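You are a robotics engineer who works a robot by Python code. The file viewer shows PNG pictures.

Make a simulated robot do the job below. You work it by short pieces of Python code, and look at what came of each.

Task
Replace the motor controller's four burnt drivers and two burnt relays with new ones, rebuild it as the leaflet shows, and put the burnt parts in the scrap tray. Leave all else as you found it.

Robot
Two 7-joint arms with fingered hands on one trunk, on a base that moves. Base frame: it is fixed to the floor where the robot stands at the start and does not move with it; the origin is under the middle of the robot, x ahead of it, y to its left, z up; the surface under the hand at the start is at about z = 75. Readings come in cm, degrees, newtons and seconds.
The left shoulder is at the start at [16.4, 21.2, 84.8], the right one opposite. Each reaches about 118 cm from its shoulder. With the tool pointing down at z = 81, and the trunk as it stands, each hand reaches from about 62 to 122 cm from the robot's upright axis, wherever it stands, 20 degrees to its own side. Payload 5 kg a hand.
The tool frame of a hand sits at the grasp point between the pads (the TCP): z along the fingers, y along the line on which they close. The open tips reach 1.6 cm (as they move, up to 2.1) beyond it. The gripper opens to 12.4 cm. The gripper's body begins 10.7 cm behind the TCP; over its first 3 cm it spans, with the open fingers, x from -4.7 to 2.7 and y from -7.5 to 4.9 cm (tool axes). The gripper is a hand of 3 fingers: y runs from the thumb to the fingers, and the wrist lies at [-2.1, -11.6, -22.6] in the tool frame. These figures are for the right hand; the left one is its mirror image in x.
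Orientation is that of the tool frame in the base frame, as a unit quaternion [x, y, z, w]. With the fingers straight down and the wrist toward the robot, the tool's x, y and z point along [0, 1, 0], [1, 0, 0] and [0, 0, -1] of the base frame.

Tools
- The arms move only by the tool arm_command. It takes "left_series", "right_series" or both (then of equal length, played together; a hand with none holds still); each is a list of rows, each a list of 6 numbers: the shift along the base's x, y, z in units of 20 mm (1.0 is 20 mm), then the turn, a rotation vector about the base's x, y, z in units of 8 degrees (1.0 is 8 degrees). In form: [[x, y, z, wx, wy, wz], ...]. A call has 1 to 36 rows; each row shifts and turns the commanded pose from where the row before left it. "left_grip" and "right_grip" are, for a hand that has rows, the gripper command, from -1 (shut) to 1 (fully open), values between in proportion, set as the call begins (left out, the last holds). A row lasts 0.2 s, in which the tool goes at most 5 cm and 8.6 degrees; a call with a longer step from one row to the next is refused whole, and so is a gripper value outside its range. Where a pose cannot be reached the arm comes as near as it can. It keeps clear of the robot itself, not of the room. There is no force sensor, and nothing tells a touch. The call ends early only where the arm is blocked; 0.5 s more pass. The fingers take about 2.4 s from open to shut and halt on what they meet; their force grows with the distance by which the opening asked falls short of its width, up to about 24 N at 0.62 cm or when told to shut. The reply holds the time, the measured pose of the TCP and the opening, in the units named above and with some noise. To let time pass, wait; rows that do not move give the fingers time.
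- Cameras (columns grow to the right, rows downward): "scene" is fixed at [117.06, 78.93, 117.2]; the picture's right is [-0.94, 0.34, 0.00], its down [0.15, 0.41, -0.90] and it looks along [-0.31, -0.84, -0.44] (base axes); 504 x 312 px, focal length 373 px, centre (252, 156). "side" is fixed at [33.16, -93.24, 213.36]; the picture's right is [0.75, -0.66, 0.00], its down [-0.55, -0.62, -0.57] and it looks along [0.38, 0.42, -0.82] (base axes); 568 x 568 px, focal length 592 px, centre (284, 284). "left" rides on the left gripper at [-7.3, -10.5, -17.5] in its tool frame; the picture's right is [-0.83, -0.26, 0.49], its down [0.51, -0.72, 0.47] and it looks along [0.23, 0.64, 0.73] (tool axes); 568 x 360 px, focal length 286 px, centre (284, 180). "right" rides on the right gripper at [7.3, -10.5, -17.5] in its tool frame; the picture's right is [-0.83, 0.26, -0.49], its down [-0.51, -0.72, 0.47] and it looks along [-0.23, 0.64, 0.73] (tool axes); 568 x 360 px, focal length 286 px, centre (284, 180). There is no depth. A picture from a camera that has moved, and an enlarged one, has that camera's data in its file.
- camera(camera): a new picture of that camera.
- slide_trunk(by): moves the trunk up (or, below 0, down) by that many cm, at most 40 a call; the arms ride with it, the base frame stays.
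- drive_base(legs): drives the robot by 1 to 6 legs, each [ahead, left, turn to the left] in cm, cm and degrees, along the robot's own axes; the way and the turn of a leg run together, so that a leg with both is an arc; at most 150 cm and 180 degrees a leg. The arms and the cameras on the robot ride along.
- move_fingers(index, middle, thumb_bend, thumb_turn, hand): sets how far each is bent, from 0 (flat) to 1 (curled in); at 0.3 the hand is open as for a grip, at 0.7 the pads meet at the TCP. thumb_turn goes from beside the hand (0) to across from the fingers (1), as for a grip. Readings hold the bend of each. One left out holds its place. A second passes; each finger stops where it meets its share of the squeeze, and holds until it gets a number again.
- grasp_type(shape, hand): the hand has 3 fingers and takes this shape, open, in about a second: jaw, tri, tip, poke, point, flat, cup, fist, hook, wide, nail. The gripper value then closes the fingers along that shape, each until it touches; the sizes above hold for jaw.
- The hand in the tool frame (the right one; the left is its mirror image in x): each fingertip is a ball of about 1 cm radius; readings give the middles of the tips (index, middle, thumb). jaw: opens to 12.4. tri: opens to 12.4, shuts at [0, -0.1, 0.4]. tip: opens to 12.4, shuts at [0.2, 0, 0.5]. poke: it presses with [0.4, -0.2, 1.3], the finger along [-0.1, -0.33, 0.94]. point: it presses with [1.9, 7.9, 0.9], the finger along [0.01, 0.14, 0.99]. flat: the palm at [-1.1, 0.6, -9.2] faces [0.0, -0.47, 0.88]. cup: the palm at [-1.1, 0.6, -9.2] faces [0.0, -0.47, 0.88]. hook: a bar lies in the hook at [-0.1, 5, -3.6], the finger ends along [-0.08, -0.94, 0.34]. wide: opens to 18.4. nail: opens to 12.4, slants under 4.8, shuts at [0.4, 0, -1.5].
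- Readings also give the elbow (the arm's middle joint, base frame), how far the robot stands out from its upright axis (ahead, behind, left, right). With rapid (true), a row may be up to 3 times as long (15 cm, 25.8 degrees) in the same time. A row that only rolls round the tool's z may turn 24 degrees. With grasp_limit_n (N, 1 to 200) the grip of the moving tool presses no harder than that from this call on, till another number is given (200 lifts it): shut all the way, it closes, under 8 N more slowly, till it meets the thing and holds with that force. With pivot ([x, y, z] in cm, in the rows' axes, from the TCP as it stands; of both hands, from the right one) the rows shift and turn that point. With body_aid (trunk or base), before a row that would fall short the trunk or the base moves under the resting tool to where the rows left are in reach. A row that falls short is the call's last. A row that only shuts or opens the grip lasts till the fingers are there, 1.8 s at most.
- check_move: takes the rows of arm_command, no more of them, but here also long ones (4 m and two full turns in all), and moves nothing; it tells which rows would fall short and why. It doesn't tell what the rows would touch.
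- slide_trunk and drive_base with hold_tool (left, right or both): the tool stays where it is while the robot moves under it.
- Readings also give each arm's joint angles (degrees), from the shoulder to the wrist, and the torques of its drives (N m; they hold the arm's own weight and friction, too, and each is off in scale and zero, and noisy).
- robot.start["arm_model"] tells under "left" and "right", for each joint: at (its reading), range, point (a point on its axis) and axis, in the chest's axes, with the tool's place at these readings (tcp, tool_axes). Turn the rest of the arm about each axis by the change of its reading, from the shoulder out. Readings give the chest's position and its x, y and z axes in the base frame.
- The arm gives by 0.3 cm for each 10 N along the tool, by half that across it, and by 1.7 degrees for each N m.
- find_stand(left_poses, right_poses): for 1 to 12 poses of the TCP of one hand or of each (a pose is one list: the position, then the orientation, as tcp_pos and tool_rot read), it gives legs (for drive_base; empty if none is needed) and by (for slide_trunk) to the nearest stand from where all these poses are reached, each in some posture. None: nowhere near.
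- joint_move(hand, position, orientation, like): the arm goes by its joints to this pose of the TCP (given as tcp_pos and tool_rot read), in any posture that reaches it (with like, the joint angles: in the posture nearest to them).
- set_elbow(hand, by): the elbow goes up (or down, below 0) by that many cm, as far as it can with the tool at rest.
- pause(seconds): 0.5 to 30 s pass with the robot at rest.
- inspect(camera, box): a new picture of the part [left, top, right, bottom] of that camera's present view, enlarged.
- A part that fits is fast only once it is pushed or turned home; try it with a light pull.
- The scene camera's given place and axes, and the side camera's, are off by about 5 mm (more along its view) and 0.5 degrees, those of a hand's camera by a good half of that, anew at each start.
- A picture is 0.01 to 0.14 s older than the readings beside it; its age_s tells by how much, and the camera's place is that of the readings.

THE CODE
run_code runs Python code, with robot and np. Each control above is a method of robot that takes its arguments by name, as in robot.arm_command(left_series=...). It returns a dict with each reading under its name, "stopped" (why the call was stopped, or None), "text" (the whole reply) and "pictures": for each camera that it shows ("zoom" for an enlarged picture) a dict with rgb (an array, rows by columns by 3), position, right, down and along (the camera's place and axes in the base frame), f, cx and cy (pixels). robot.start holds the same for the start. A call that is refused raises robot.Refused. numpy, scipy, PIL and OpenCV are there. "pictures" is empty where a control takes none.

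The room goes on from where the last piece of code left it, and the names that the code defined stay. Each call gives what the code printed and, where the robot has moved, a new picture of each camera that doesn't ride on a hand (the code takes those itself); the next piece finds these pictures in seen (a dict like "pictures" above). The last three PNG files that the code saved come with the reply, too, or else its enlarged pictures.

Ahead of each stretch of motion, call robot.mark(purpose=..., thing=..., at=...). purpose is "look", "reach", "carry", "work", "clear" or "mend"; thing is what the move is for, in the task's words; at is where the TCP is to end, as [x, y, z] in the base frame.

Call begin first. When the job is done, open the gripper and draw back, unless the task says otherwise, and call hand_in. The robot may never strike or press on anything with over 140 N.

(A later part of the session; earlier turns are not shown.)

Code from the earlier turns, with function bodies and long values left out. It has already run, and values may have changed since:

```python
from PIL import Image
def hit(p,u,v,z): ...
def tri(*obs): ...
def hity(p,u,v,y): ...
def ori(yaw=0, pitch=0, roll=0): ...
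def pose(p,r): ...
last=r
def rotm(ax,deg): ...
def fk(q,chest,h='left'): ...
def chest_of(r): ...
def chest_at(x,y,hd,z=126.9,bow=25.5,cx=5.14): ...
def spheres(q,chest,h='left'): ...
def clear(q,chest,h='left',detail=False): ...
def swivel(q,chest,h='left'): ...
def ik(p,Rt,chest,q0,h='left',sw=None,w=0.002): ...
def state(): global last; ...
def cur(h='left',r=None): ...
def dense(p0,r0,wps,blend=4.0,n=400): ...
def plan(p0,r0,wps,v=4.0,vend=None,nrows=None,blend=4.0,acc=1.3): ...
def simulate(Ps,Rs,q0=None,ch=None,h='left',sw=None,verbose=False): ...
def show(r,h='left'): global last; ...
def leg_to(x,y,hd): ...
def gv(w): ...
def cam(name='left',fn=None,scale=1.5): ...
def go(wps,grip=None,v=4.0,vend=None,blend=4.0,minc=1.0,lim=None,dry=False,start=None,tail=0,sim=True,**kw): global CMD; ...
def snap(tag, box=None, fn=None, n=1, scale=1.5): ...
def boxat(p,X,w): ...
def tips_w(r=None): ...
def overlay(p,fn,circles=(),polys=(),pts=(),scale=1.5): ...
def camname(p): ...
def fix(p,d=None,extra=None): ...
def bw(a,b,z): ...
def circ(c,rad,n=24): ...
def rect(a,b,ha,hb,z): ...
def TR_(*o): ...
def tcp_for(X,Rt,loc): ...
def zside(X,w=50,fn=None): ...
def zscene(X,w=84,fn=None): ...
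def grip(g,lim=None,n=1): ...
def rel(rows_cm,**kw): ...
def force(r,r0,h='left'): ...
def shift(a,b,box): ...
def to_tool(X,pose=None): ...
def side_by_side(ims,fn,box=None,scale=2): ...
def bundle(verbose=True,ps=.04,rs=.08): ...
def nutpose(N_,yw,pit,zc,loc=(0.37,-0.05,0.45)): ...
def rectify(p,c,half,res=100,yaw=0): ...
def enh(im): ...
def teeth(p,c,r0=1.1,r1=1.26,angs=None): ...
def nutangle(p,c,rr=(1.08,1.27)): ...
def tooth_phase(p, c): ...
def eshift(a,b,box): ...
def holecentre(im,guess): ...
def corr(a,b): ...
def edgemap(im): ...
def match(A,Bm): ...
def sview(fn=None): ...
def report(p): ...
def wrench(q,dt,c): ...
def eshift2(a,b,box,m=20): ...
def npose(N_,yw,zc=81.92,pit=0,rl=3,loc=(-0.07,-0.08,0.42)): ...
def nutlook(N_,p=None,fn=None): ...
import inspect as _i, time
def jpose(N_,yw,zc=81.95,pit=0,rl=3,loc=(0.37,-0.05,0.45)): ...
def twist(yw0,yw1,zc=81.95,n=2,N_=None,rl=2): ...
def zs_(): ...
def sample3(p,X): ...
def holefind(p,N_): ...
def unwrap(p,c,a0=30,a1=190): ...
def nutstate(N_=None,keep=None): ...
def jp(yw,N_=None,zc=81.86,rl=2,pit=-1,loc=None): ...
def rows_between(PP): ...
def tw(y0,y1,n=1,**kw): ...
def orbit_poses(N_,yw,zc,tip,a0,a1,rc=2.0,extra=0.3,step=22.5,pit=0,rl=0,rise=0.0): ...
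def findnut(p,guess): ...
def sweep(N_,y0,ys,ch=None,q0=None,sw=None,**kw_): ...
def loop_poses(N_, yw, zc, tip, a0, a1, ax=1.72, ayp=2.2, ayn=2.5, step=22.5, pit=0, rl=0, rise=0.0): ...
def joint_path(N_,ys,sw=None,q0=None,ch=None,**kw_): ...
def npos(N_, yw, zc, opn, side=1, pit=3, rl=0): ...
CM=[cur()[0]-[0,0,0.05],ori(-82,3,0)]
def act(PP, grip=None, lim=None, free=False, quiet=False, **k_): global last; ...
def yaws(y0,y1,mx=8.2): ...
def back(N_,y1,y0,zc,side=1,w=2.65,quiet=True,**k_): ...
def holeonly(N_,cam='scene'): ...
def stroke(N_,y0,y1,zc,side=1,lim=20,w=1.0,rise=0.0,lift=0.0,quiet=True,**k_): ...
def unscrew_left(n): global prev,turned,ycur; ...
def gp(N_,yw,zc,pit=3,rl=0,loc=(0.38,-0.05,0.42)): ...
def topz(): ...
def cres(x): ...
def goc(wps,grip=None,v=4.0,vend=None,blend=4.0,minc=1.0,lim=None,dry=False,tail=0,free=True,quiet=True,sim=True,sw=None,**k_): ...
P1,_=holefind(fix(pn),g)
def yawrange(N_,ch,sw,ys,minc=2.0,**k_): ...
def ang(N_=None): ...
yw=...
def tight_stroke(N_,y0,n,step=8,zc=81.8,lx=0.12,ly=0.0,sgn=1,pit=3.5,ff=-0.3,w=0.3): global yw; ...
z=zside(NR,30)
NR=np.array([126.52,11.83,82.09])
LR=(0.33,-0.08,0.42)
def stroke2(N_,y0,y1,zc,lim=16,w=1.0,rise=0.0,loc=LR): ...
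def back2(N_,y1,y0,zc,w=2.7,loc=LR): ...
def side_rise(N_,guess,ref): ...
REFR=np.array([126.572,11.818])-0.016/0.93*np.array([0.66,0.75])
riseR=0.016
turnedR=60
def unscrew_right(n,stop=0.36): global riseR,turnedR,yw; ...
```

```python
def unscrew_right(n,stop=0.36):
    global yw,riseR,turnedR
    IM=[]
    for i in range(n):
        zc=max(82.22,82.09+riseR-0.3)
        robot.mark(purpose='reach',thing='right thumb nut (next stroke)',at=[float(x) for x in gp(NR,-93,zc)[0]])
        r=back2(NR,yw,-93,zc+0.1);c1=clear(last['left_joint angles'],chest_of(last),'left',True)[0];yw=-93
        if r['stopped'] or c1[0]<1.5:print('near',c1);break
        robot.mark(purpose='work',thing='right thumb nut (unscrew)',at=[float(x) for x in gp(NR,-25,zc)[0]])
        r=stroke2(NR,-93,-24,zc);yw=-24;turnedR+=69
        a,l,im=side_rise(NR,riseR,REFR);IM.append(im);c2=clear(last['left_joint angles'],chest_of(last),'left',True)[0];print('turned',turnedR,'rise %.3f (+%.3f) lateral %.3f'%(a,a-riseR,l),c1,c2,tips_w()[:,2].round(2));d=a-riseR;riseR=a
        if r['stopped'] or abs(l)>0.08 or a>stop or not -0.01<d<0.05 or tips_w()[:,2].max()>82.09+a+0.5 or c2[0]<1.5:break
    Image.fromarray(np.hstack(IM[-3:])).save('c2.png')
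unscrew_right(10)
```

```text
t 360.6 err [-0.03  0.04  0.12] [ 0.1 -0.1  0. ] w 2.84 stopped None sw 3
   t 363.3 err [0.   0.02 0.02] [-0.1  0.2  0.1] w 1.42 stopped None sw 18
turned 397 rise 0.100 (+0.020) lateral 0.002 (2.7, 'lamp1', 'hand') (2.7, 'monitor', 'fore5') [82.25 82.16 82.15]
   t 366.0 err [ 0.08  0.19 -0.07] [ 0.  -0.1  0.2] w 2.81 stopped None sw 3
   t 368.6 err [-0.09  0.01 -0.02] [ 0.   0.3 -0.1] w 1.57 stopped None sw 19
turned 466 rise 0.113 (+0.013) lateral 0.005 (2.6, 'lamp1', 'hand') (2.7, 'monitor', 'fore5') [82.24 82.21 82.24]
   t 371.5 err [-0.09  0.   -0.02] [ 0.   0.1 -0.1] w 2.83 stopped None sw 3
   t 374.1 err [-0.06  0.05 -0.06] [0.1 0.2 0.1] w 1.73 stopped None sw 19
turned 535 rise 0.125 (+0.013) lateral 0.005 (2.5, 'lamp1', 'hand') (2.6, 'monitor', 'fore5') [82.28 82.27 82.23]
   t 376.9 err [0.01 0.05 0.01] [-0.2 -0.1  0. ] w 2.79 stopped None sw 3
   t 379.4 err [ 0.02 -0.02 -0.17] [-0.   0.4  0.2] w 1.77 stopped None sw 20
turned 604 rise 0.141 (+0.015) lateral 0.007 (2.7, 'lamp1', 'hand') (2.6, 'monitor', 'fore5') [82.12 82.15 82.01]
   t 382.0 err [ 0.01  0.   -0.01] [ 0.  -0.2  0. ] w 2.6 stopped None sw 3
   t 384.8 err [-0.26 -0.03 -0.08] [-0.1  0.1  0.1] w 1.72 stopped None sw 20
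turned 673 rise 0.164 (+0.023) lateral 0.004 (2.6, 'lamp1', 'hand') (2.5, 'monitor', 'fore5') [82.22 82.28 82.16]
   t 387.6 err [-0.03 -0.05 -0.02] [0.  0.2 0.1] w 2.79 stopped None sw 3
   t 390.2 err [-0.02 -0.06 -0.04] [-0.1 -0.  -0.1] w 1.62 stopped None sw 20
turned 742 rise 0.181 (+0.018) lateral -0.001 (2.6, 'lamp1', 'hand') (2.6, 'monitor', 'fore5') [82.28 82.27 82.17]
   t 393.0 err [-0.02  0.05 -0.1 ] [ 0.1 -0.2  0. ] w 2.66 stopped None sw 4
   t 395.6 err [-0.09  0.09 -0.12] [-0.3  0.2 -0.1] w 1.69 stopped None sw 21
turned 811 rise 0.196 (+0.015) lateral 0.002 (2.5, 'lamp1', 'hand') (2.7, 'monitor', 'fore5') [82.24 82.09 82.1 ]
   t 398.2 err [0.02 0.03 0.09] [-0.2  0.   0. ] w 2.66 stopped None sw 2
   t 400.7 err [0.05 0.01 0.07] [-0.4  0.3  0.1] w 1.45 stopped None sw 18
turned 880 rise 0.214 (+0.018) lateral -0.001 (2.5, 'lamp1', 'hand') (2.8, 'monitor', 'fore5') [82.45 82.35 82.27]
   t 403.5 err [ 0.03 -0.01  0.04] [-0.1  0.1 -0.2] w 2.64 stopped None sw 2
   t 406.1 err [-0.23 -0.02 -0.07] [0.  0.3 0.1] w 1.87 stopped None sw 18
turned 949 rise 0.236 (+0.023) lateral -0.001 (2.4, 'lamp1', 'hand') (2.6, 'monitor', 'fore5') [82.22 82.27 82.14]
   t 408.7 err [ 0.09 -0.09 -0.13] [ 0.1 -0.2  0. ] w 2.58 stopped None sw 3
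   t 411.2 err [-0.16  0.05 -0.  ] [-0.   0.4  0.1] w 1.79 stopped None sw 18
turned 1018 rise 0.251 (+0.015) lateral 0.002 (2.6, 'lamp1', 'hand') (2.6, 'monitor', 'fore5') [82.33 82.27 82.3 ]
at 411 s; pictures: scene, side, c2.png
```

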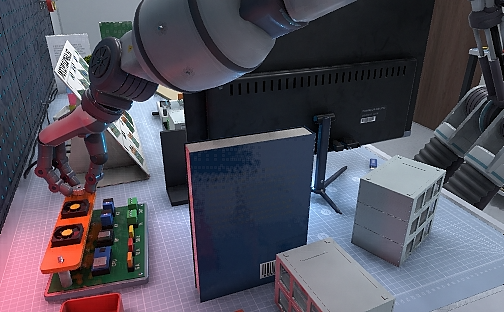

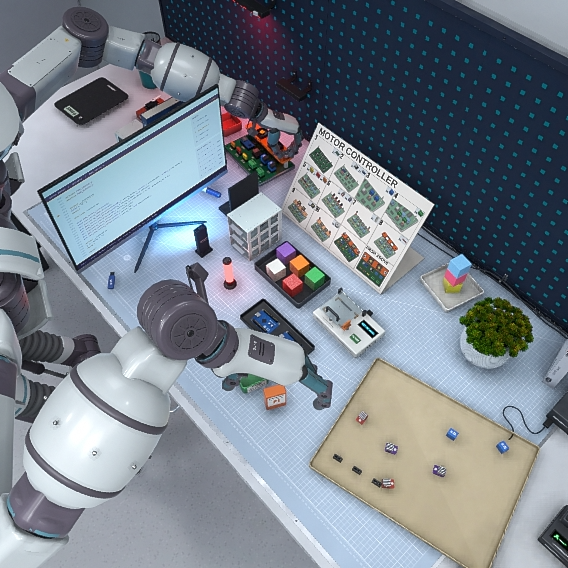

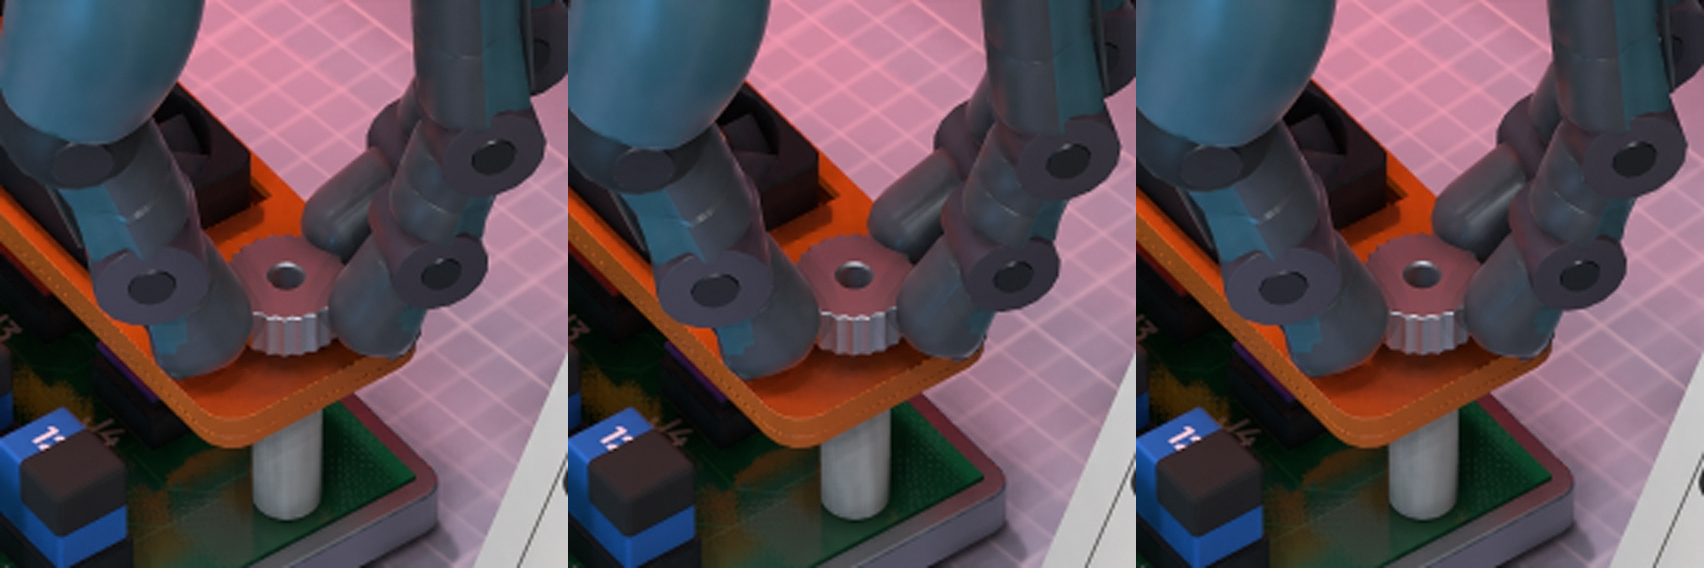

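```python
unscrew_right(8,stop=0.36)
```

```text
t 413.8 err [0.05 0.04 0.14] [ 0.1  0.1 -0.1] w 2.45 stopped None sw 3
   t 416.3 err [-0.09  0.03 -0.02] [-0.3  0.4  0.3] w 1.56 stopped None sw 19
turned 1087 rise 0.262 (+0.010) lateral 0.002 (2.6, 'lamp1', 'hand') (2.6, 'monitor', 'fore5') [82.28 82.21 82.24]
   t 418.9 err [0.06 0.03 0.1 ] [-0.1 -0.1  0. ] w 2.7 stopped None sw 3
   t 421.5 err [-0.16  0.08 -0.14] [-0.   0.4  0.1] w 1.69 stopped None sw 19
turned 1156 rise 0.274 (+0.013) lateral 0.005 (2.5, 'lamp1', 'hand') (2.6, 'monitor', 'fore5') [82.11 82.21 82.11]
   t 424.4 err [-0.04  0.02  0.01] [ 0.   0.  -0.1] w 2.48 stopped None sw 4
   t 426.9 err [-0.12 -0.07 -0.08] [-0.1  0.3  0.1] w 1.67 stopped None sw 19
turned 1225 rise 0.300 (+0.025) lateral 0.001 (2.7, 'lamp1', 'hand') (2.5, 'monitor', 'fore5') [82.23 82.25 82.22]
   t 429.6 err [ 0.    0.14 -0.03] [ 0.   0.  -0.1] w 2.8 stopped None sw 2
   t 432.2 err [-0.07 -0.01 -0.01] [0.1 0.2 0.2] w 1.78 stopped None sw 20
turned 1294 rise 0.320 (+0.020) lateral 0.002 (2.6, 'lamp1', 'hand') (2.4, 'monitor', 'fore5') [82.3  82.27 82.25]
   t 435.2 err [-0.01  0.03 -0.09] [ 0.1 -0.2  0.4] w 2.89 stopped None sw 4
   t 437.8 err [-0.09 -0.04  0.03] [-0.3  0.2 -0. ] w 1.71 stopped None sw 20
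turned 1363 rise 0.332 (+0.012) lateral -0.001 (2.8, 'lamp1', 'hand') (2.7, 'monitor', 'fore5') [82.27 82.32 82.28]
   t 440.4 err [-0.12 -0.07 -0.1 ] [-0.1 -0.1 -0.2] w 2.64 stopped None sw 4
   t 443.1 err [-0.04 -0.06 -0.  ] [0.  0.2 0.2] w 1.48 stopped None sw 21
turned 1432 rise 0.347 (+0.015) lateral 0.002 (2.6, 'lamp1', 'hand') (2.5, 'monitor', 'fore5') [82.18 82.26 82.22]
   t 445.8 err [0.03 0.01 0.01] [-0.2  0.  -0.1] w 2.77 stopped None sw 3
   t 448.5 err [-0.06 -0.14  0.05] [-0.2  0.3  0.2] w 1.54 stopped None sw 18
turned 1501 rise 0.365 (+0.017) lateral -0.001 (2.6, 'lamp1', 'hand') (2.6, 'monitor', 'fore5') [82.4  82.25 82.32]
at 448 s; pictures: scene, side, c2.png
```

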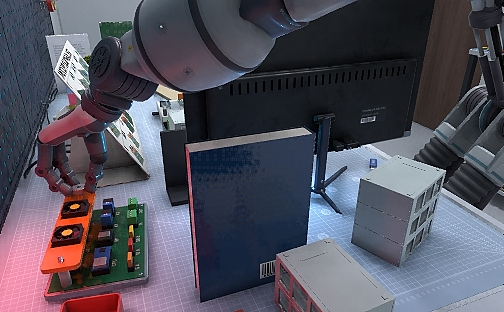

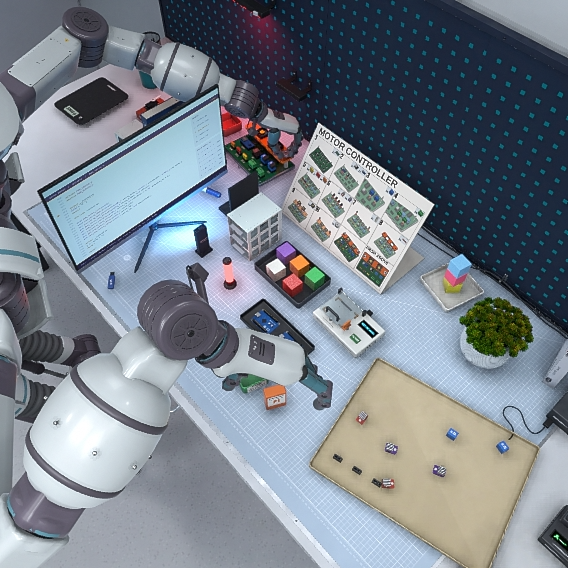

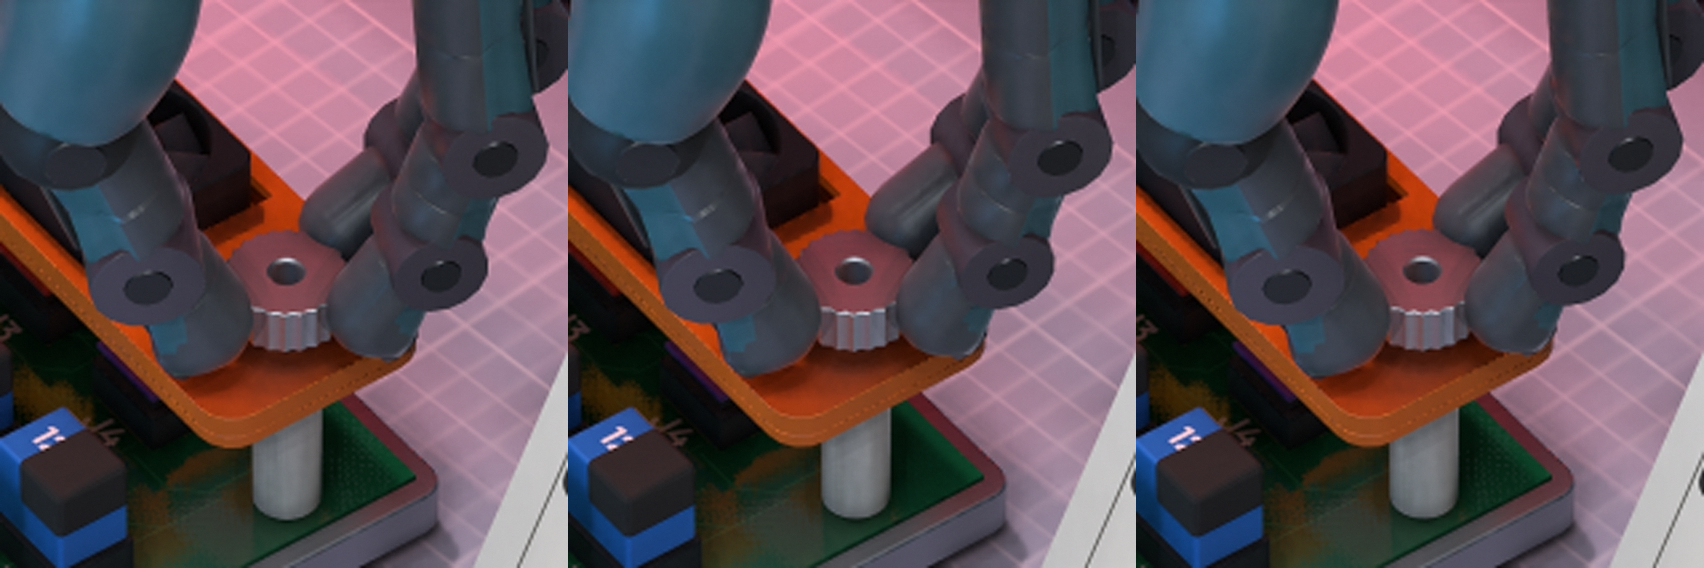

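```python
LN=(0.4,-0.04,0.42);IM=[]
for i in range(4):
    zc=82.14
    robot.mark(purpose='reach',thing='right thumb nut (next stroke)',at=[float(x) for x in gp(NR,-93,zc)[0]])
    r=back2(NR,yw,-93,82.32,loc=LN);yw=-93
    robot.mark(purpose='work',thing='right thumb nut (unscrew)',at=[float(x) for x in gp(NR,-25,zc)[0]])
    ys=yaws(-93,-25,8.5);PP=[gp(NR,-93,zc,loc=LN),gp(NR,-92.7,zc,loc=LN)]+[gp(NR,y,zc+0.22*np.clip((j-len(ys)+4)/3,0,1),loc=LN) for j,y in enumerate(ys)]
    act(PP,grip=gv(1.0),lim=11,quiet=True);yw=-25;turnedR+=68;ang(NR)
    a,l,im=side_rise(NR,riseR,REFR);IM.append(im);d=a-riseR;riseR=a;print('turned',turnedR,'rise %.3f (+%.3f) lateral %.3f'%(a,d,l))
    if d>0.035 or d<0.004 or abs(l)>0.02:break
Image.fromarray(np.hstack(IM[-3:])).save('c2.png');pf=snap('full');pn=snap('N',boxat(pf,NR+[0,0,.4],95),'n.png')
```

```text
t 451.1 err [-0.03 -0.02 -0.08] [-0.3  0.2 -0.1] w 2.73 stopped None sw 2
   t 453.9 err [-0.08  0.06 -0.27] [-0.2  0.5  0.2] w 1.54 stopped None sw 19
  bend [0.67, 0.65, 0.65, 1.0] ang [-64.  13. 171.] rad [1.97 2.05 2.08] z [82.17 82.01 82.  ] nut in tool [0.38 0.06] thumb x -0.19
turned 1569 rise 0.387 (+0.023) lateral -0.001
   t 456.5 err [0.06 0.07 0.06] [ 0.1 -0.1 -0.1] w 2.71 stopped None sw 3
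   t 459.1 err [-0.05 -0.04 -0.27] [0.1 0.5 0.1] w 1.87 stopped None sw 19
  bend [0.68, 0.65, 0.64, 1.0] ang [-67.   8. 167.] rad [2.01 2.16 1.97] z [82.24 82.2  82.15] nut in tool [ 0.46 -0.01] thumb x 0.06
turned 1637 rise 0.400 (+0.012) lateral -0.001
   t 461.9 err [-0.16  0.12 -0.04] [0.1 0.  0.1] w 2.78 stopped None sw 4
   t 464.4 err [0.09 0.02 0.05] [-0.2  0.4 -0. ] w 1.68 stopped None sw 19
  bend [0.68, 0.65, 0.64, 1.0] ang [-67.   8. 165.] rad [1.97 2.16 1.81] z [82.48 82.42 82.42] nut in tool [ 0.35 -0.13] thumb x 0.02
turned 1705 rise 0.709 (+0.309) lateral -0.088
at 464 s; pictures: scene, side, c2.png, n.png
```

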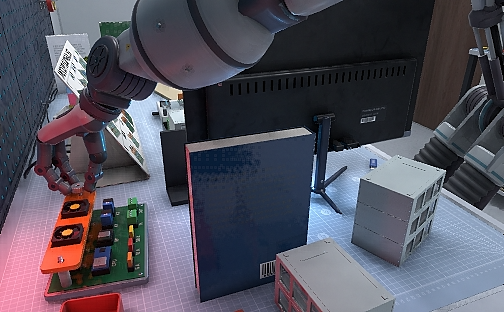

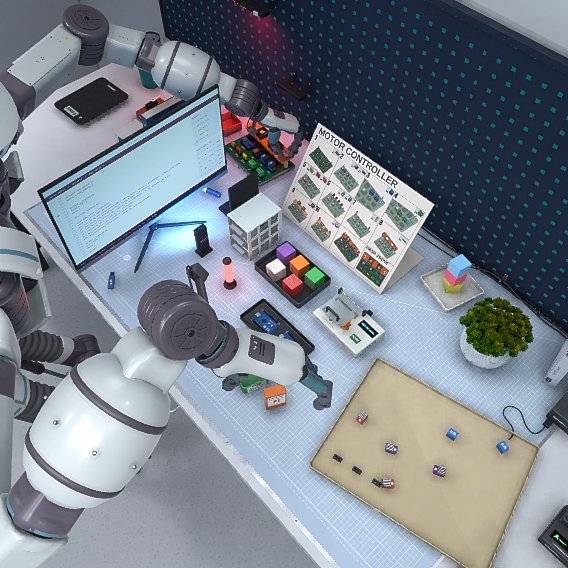

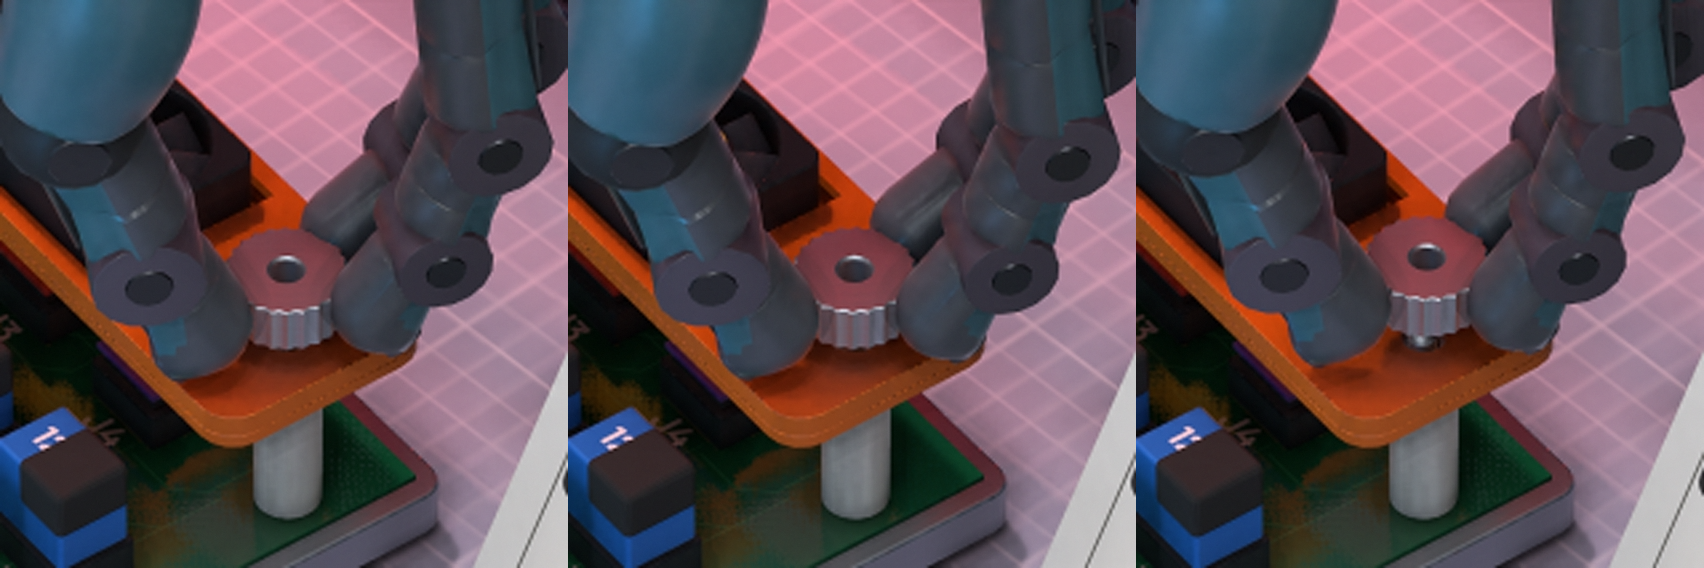

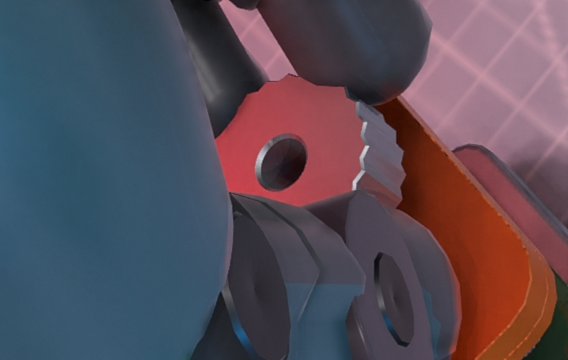

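```python
Rt=ori(-10,3,0);P2=np.array([127.05,64.9,76.34]);pP=tcp_for([P2[0],P2[1],76.27],Rt,LN)
robot.mark(purpose='carry',thing='right thumb nut (park on the desk)',at=[float(x) for x in pP])
W=[(CM[0]+[0,0,2.2],CM[1]),(np.array([125.5,20,87.]),ori(-25,3,0)),(np.array([126.5,38,89.]),ori(-18,3,0)),(np.array([127,56,86.]),ori(-10,3,0)),(pP+[0,0,5],Rt),(pP+[0,0,0.8],Rt)]
goc(W,v=4.0,vend=0.6,blend=3,minc=1.5,quiet=False)
pf=snap('full',fn='l.png');print(tips_w().round(2))
```

```text
plan 19 rows; min clearance ((2.4, 'monitor', 'cam'), 4, 0.0) ik err 0.0 q end [ 94.  70. -99.  47. 131. -27. -37.]
t 468.7 stopped None | tcp [127.11  64.63  77.41] yaw -9.7 z [ 0.048 -0.007 -0.999] | w 1.68 q [94.3, 69.9, -100.1, 46.9, 131.2, -27.1, -36.2] sw 26 [(7.3, 'desk', 'hand'), (8.1, 'wall', 'hand')]
   tips [[-0.97, 1.36, 0.42], [1.6, 1.71, 0.42], [0.02, -1.89, 0.32]] tq [26.95, 15.4, 12.44, -3.97, 0.63, 0.85, 0.0] base [32.0, 5.92, -18.1] chest [36.34, 4.59, 126.84]
   t 468.7 err [ 0.11  0.13 -0.08] [0.1 0.2 0.3] w 1.68 stopped None sw 26
[[128.3   63.44  77.05]
 [129.08  65.91  77.07]
 [125.27  64.97  77.  ]]
at 469 s; pictures: scene, side, l.png
```

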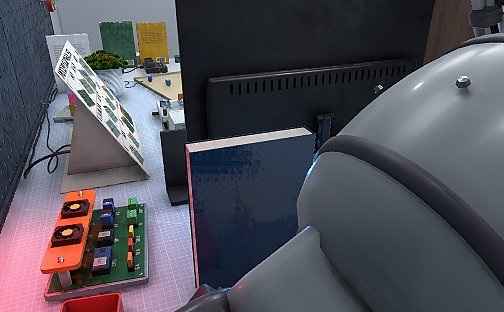

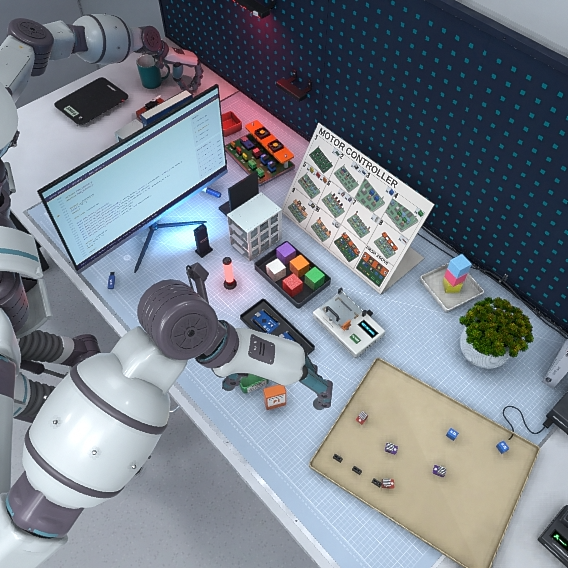

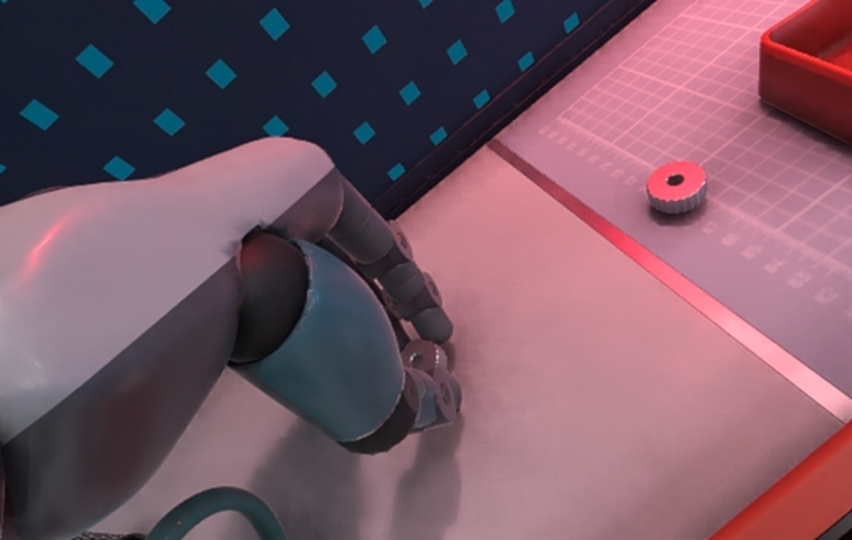

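```python
p=CM[0].copy();dz=76.27-tips_w()[:,2].mean();r0=last
act([(p+[0,0,dz*0.6],Rt),(p+[0,0,dz],Rt)],quiet=True);print(tips_w().round(2),force(last,r0).round(1))
robot.mark(purpose='clear',thing='right thumb nut',at=[float(x) for x in p+[0,0,5]])
p=CM[0].copy()
act([(p+[0,0,0.01*i],Rt) for i in range(1,4)]+[(p+[0,0,z],Rt) for z in (0.5,1.5,3,4.5,5.2)],grip=gv(3.6),free=True,quiet=True)
pf=snap('full',fn='l.png');pn=snap('N',boxat(pf,P2,95),'n.png');P2,_=holefind(fix(pn),P2);pn=snap('N',boxat(pf,P1,95));print(P2,holefind(fix(pn),P1)[0])
print([hit(fix(pf),220/1.5,490/1.5,z).round(1) for z in (78,82,86)])
pc=zscene(np.array([126,22,80.]),150,'c.png');ps=zside(np.array([126,22,80.]),80,'s.png')
```

```text
t 469.6 err [ 0.01 -0.04  0.17] [ 0.   0.2 -0.1] w 1.5 stopped None sw 25
[[128.24  63.31  76.51]
 [128.98  65.77  76.48]
 [125.14  64.79  76.36]] [-0.2  0.4 -1.8]
   t 472.7 err [-0.02 -0.05  0.09] [-0.   0.2 -0.1] w 3.71 stopped None sw 23
[127.004  64.942  76.34 ] [126.768  49.918  76.34 ]
[array([131.4,  82.6,  78. ]), array([128.1,  78.1,  82. ]), array([124.8,  73.6,  86. ])]
at 473 s; pictures: scene, side, n.png, c.png, s.png
```

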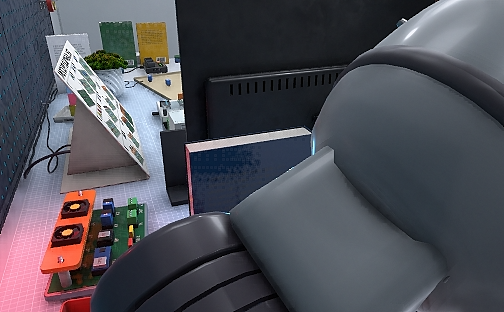

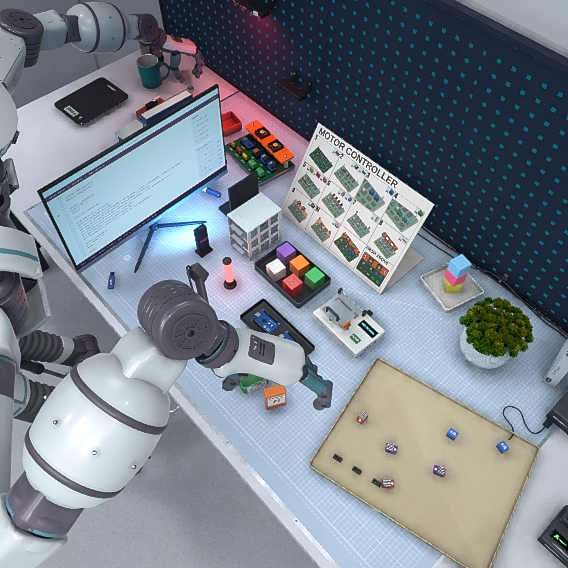

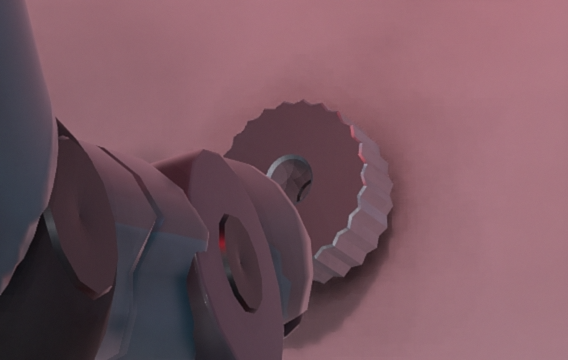

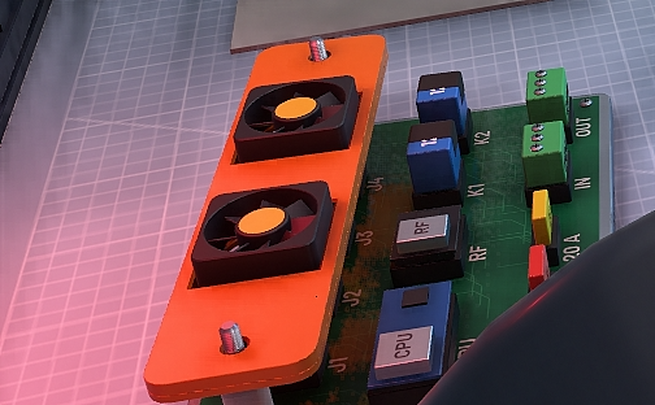

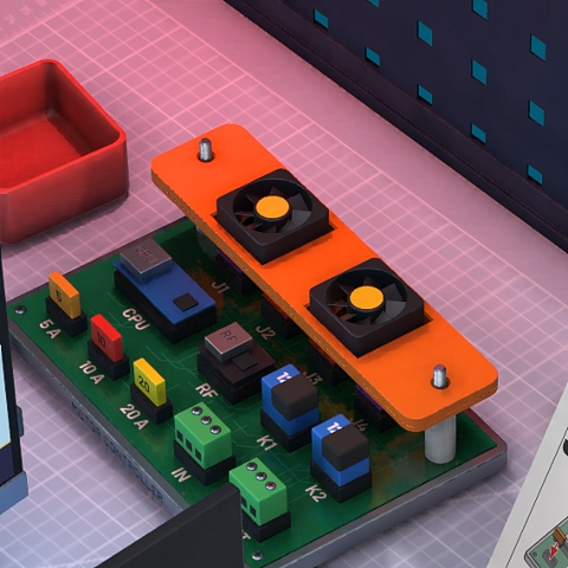

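```python
zl=zside(np.array([128.48,30.52,81.6]),24);zr=zside(np.array([126.55,11.8,81.6]),24);cl=zscene(np.array([128.48,30.52,81.6]),40);cr=zscene(np.array([126.55,11.8,81.6]),40)
def ovl(p,P,fn):overlay(fix(p),fn,circles=[],polys=[circ(P,0.2)],pts=[P])
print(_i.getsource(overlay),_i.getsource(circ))
Image.fromarray(np.vstack([np.hstack([zl['rgb'],zr['rgb']])[130:440],np.pad(np.hstack([cl['rgb'],cr['rgb']]),((0,0),(0,128),(0,0)))])).save('c2.png')
BC=np.array([127.52,21.17,80.4]);Rt=ori(-5.9,2,0);LB=(0.2,0.0,0.42);pB=tcp_for(BC,Rt,LB)
W=[(np.array([127,55,88.5]),ori(-10,3,0)),(np.array([127,32,89.5]),ori(-8,3,0)),(pB+[0,0,6],Rt),(pB+[0,0,3.2],Rt),(pB,Rt)]
goc(W,v=4.0,vend=0.6,blend=3,minc=1.5,dry=True)
```

```text
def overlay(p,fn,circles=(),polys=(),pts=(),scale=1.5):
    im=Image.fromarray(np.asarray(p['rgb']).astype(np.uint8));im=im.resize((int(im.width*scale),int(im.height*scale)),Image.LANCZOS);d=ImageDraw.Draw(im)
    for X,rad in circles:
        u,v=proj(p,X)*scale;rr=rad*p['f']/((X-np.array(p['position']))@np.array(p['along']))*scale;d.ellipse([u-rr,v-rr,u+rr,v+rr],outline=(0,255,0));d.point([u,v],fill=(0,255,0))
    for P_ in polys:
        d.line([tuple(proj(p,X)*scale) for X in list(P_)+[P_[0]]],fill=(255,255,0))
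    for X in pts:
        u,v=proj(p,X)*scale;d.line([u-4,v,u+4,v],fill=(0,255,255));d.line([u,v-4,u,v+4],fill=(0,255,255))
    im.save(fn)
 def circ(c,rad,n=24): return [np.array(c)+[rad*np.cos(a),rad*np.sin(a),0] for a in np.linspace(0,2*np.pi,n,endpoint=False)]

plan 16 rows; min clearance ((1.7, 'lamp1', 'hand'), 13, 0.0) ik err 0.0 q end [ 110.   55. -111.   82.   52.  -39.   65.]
at 473 s; pictures: c2.png
```

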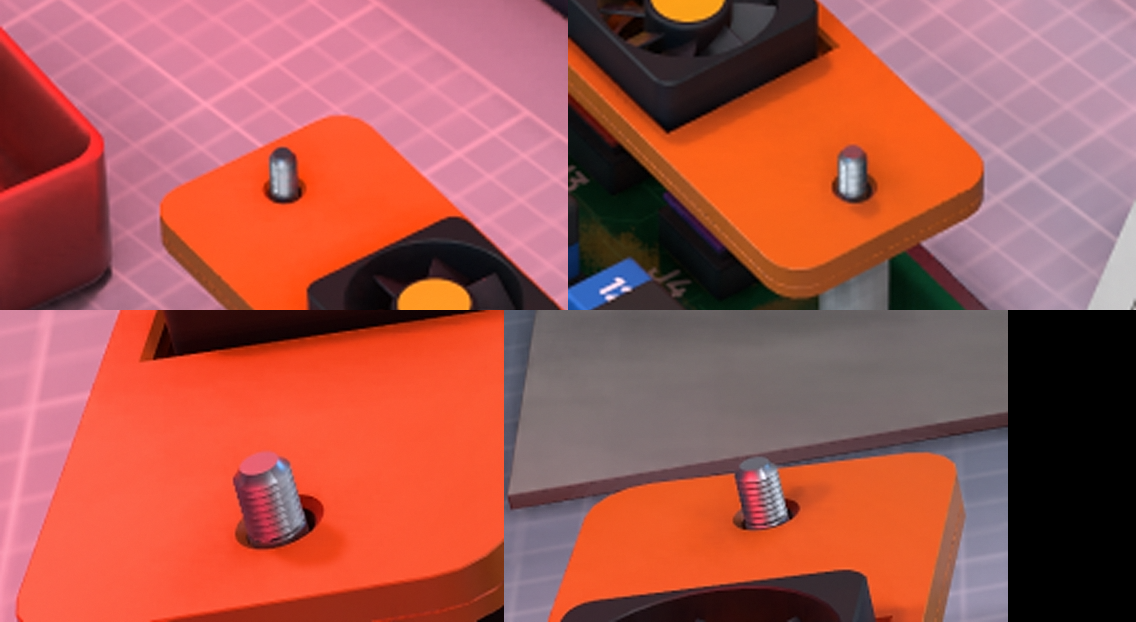

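```python
PL=TR_((zl,283,282),(cl,259,153));PR=TR_((zr,285,282),(cr,251,155));print(PL,PR)
PL=PL[0];PR=PR[0];BC=np.r_[((PL+PR)/2)[:2]+[-0.03,0.02],80.42];BY=np.degrees(np.arctan2(-(PL-PR)[0],(PL-PR)[1]));print(BC,BY)
Rt=ori(BY,2,0);pB=tcp_for(BC,Rt,LB)
robot.mark(purpose='reach',thing='fan bridge',at=[float(x) for x in pB])
W=[(np.array([126.5,55,87.5]),ori(-10,3,0)),(np.array([126,33,88.]),ori(-8,3,0)),(pB+[-0.7,0,4.6],Rt),(pB+[0,0,2.6],Rt)]
goc(W,grip=gv(6.6),v=4.0,vend=0.6,blend=3,minc=1.5,quiet=False)
pf=snap('full',fn='l.png');zscene(BC,110,'c.png');print(tips_w().round(2))
```

```text
(array([128.431,  30.52 ,  81.641]), [0.03, 0.03]) (array([126.56 ,  11.804,  81.63 ]), [0.01, 0.01])
[127.466  21.182  80.42 ] -5.7087420227390355
plan 15 rows; min clearance ((2.3, 'lamp1', 'hand'), 14, 0.0) ik err 0.0 q end [ 112.   56. -110.   83.   53.  -41.   63.]
t 476.2 stopped None | tcp [127.43  20.98  83.41] yaw -5.5 z [ 0.035 -0.006 -0.999] | w 6.47 q [114.5, 55.7, -113.8, 83.6, 53.4, -40.5, 65.0] sw 19 [(2.3, 'lamp1', 'hand'), (5.1, 'monitor', 'wrist')]
   tips [[-0.86, 4.24, 0.51], [1.68, 4.21, 0.44], [-0.09, -4.41, 0.47]] tq [36.53, -0.5, 14.52, 0.34, -0.41, 0.47, 0.09] base [32.0, 5.92, -18.1] chest [36.46, 4.8, 126.71]
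   t 476.2 err [-0.   -0.   -0.03] [-0.1 -0.   0.2] w 6.47 stopped None sw 19
[[131.58  19.71  83.05]
 [131.79  22.25  83.12]
 [123.05  21.31  82.78]]
at 476 s; pictures: scene, side, l.png, c.png
```

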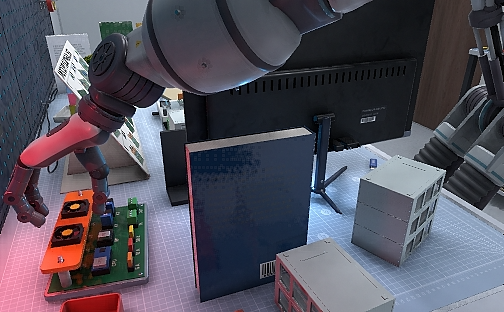

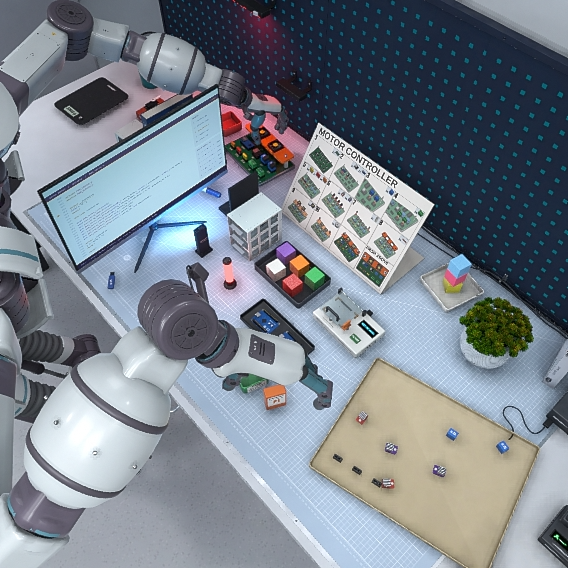

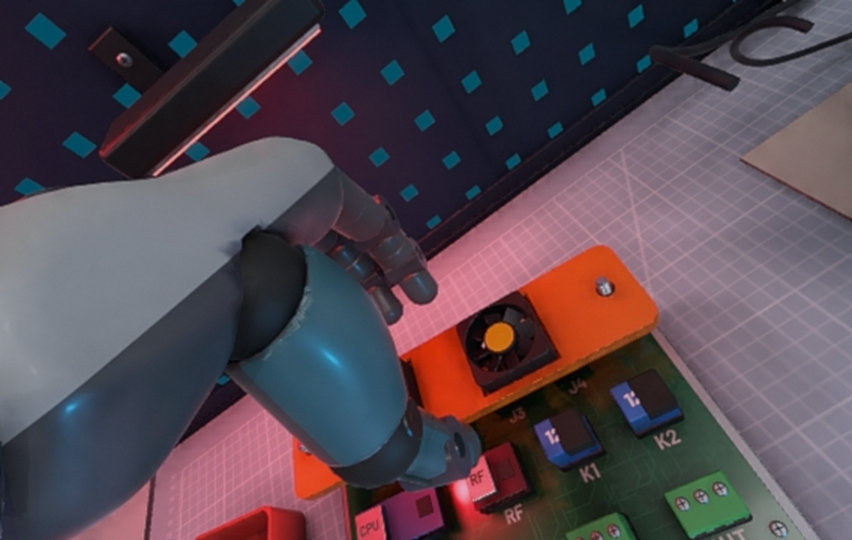

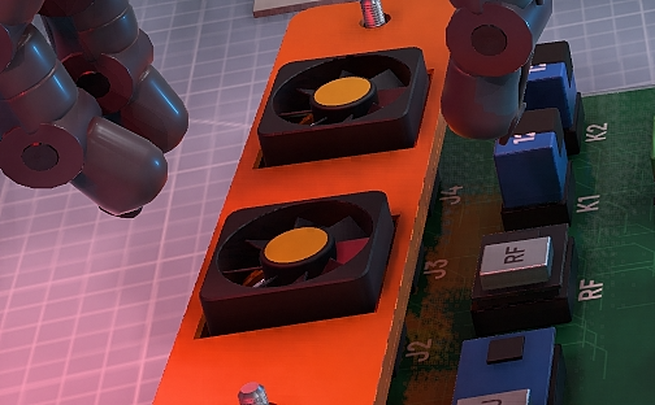

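```python
Rt=ori(BY,1.0,0);pB=tcp_for(BC,Rt,(0.2,-0.06,0.42))
goc([(pB,Rt)],v=1.2,vend=0.4,sim=False);print(tips_w().round(2));r0=last
act([tuple(CM)]*4,grip=gv(3.6),lim=14);print(tips_w().round(2),force(last,r0).round(1))
zscene(BC,84,'c.png');zside(BC,50,'s.png')
```

```text
t 477.0 err [-0.08  0.05  0.06] [ 0.1 -0.2  0.4] w 6.47 stopped None sw 20
[[131.57  19.78  80.48]
 [131.78  22.31  80.55]
 [123.03  21.35  80.34]]
t 478.6 stopped None | tcp [127.54  20.96  80.77] yaw -5.4 z [ 0.021  0.    -1.   ] | w 4.8 q [112.1, 54.5, -113.5, 81.4, 53.2, -39.3, 64.9] sw 20 [(3.9, 'lamp1', 'hand'), (4.7, 'book', 'fore15')]
   tips [[-0.82, 3.31, 0.4], [1.57, 3.3, 0.5], [0.04, -3.51, 0.32]] tq [39.16, -0.23, 16.01, -1.08, -0.62, 0.44, 0.38] base [32.0, 5.92, -18.1] chest [36.44, 4.81, 126.71]
   t 478.6 err [ 0.07 -0.04 -0.09] [ 0.1 -0.2  0.2] w 4.8 stopped None sw 20
[[130.77  19.83  80.44]
 [130.98  22.21  80.34]
 [124.06  21.33  80.38]] [ 1.2  0.5 -0. ]
at 479 s; pictures: scene, side, c.png, s.png
```

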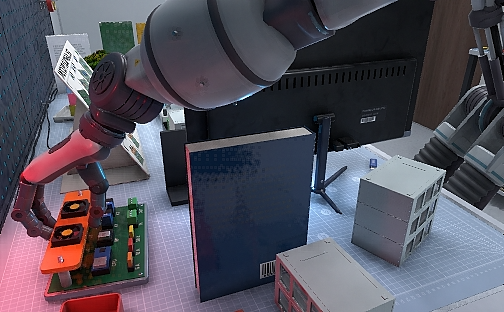

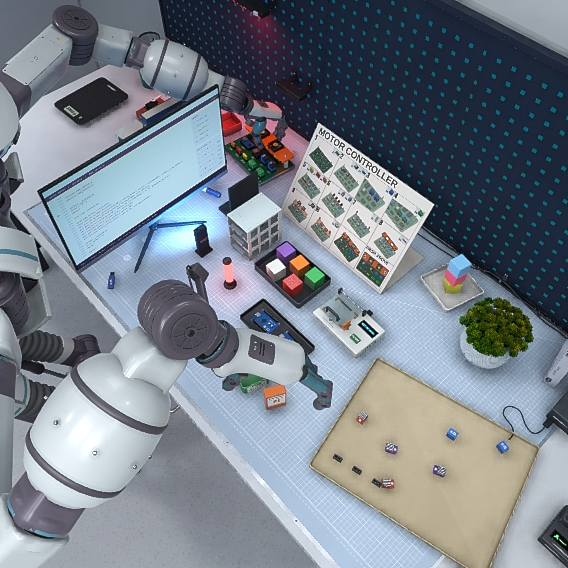

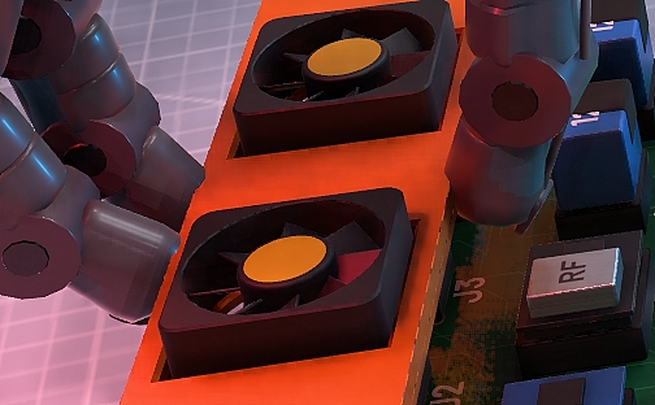

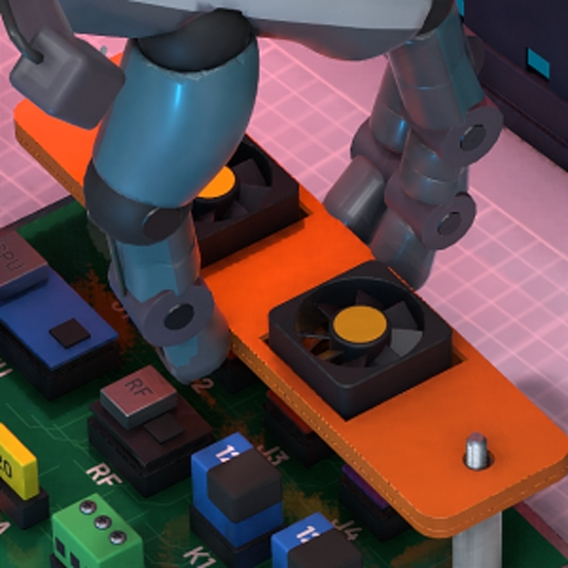

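```python
GRIP_BRIDGE=(cur(),BC.copy(),BY)
robot.mark(purpose='carry',thing='fan bridge with its fans',at=[127.0,57.2,77.1])
p=CM[0].copy();act([(p+[0,0,z],Rt) for z in (0.2,0.5,0.9,1.4,1.9,2.2)]);print(force(last,r0).round(1))
pc=zscene(BC,150,'c.png');ps=zside(BC,80,'s.png')
```

```text
t 480.1 stopped None | tcp [127.48  20.98  82.89] yaw -5.9 z [ 0.015 -0.002 -1.   ] | w 4.75 q [114.6, 55.2, -114.1, 82.6, 55.7, -40.3, 62.9] sw 19 [(2.4, 'lamp1', 'hand'), (5.4, 'monitor', 'wrist')]
   tips [[-0.82, 3.31, 0.4], [1.57, 3.3, 0.5], [0.04, -3.51, 0.32]] tq [38.57, 0.16, 16.32, -0.06, -0.46, 0.57, 0.2] base [32.0, 5.92, -18.1] chest [36.5, 4.63, 126.57]
   t 480.1 err [ 0.01 -0.02 -0.17] [-0.   0.1 -0.2] w 4.75 stopped None sw 19
[-0.5  0.2  0.7]
at 480 s; pictures: scene, side, c.png, s.png
```

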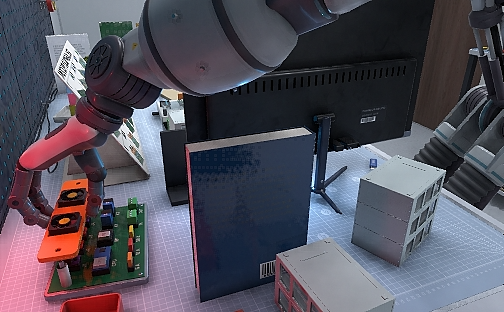

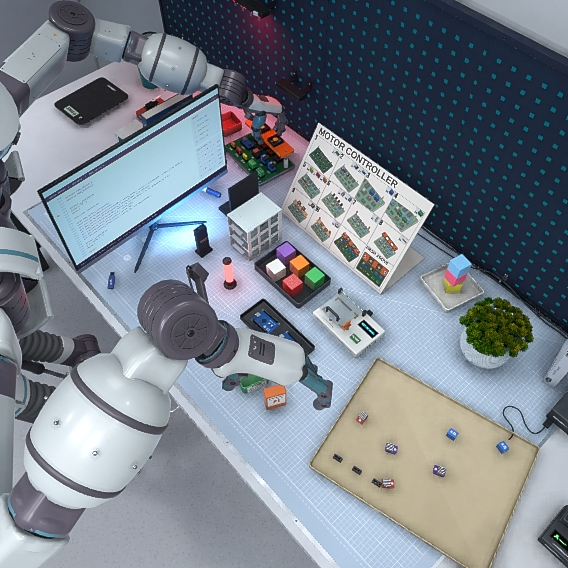

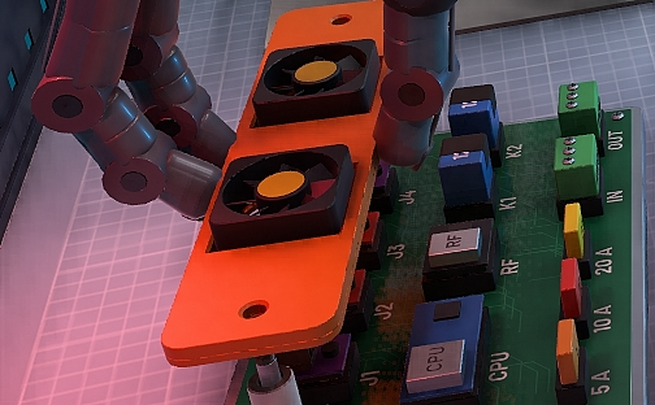

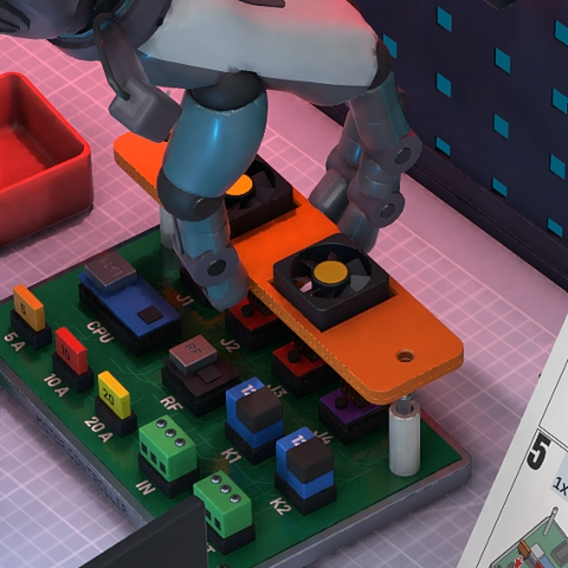

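```python
BP=np.array([126.98,57.43,76.72]);RtP=ori(-0.2,1.0,0);pP=tcp_for(BP,RtP,(0.2,-0.06,0.42))
W=[(CM[0]+[-0.6,1.0,1.8],Rt),(np.array([126.3,32,86.]),Rt),(np.array([126.8,48,86.]),RtP),(pP+[0,0,5.5],RtP),(pP+[0,0,0.9],RtP)]
goc(W,v=3.0,vend=0.5,blend=3,minc=1.5,quiet=False);r0=last
pf=snap('full',fn='l.png');pc=zscene(np.array([126,22,78.]),130,'c.png');ps=zside(np.array([126,22,78.]),70,'s.png')
```

```text
plan 17 rows; min clearance ((2.3, 'lamp1', 'hand'), 1, 0.0) ik err 0.0 q end [ 107.   71. -115.   62.   94.  -23.   14.]
t 484.0 stopped None | tcp [127.13  57.17  78.12] yaw -0.2 z [ 0.014 -0.    -1.   ] | w 4.76 q [107.9, 70.4, -115.7, 61.6, 95.2, -22.8, 13.5] sw 28 [(7.7, 'wall', 'hand'), (7.8, 'desk', 'hand')]
   tips [[-0.82, 3.31, 0.4], [1.57, 3.3, 0.5], [0.14, -3.4, 0.32]] tq [29.02, 4.16, 12.81, -2.4, 0.14, 1.12, 0.19] base [32.0, 5.92, -18.1] chest [36.42, 4.66, 126.72]
   t 484.0 err [ 0.1  -0.06  0.08] [ 0.   0.2 -0. ] w 4.76 stopped None sw 28
at 484 s; pictures: scene, side, l.png, c.png, s.png
```

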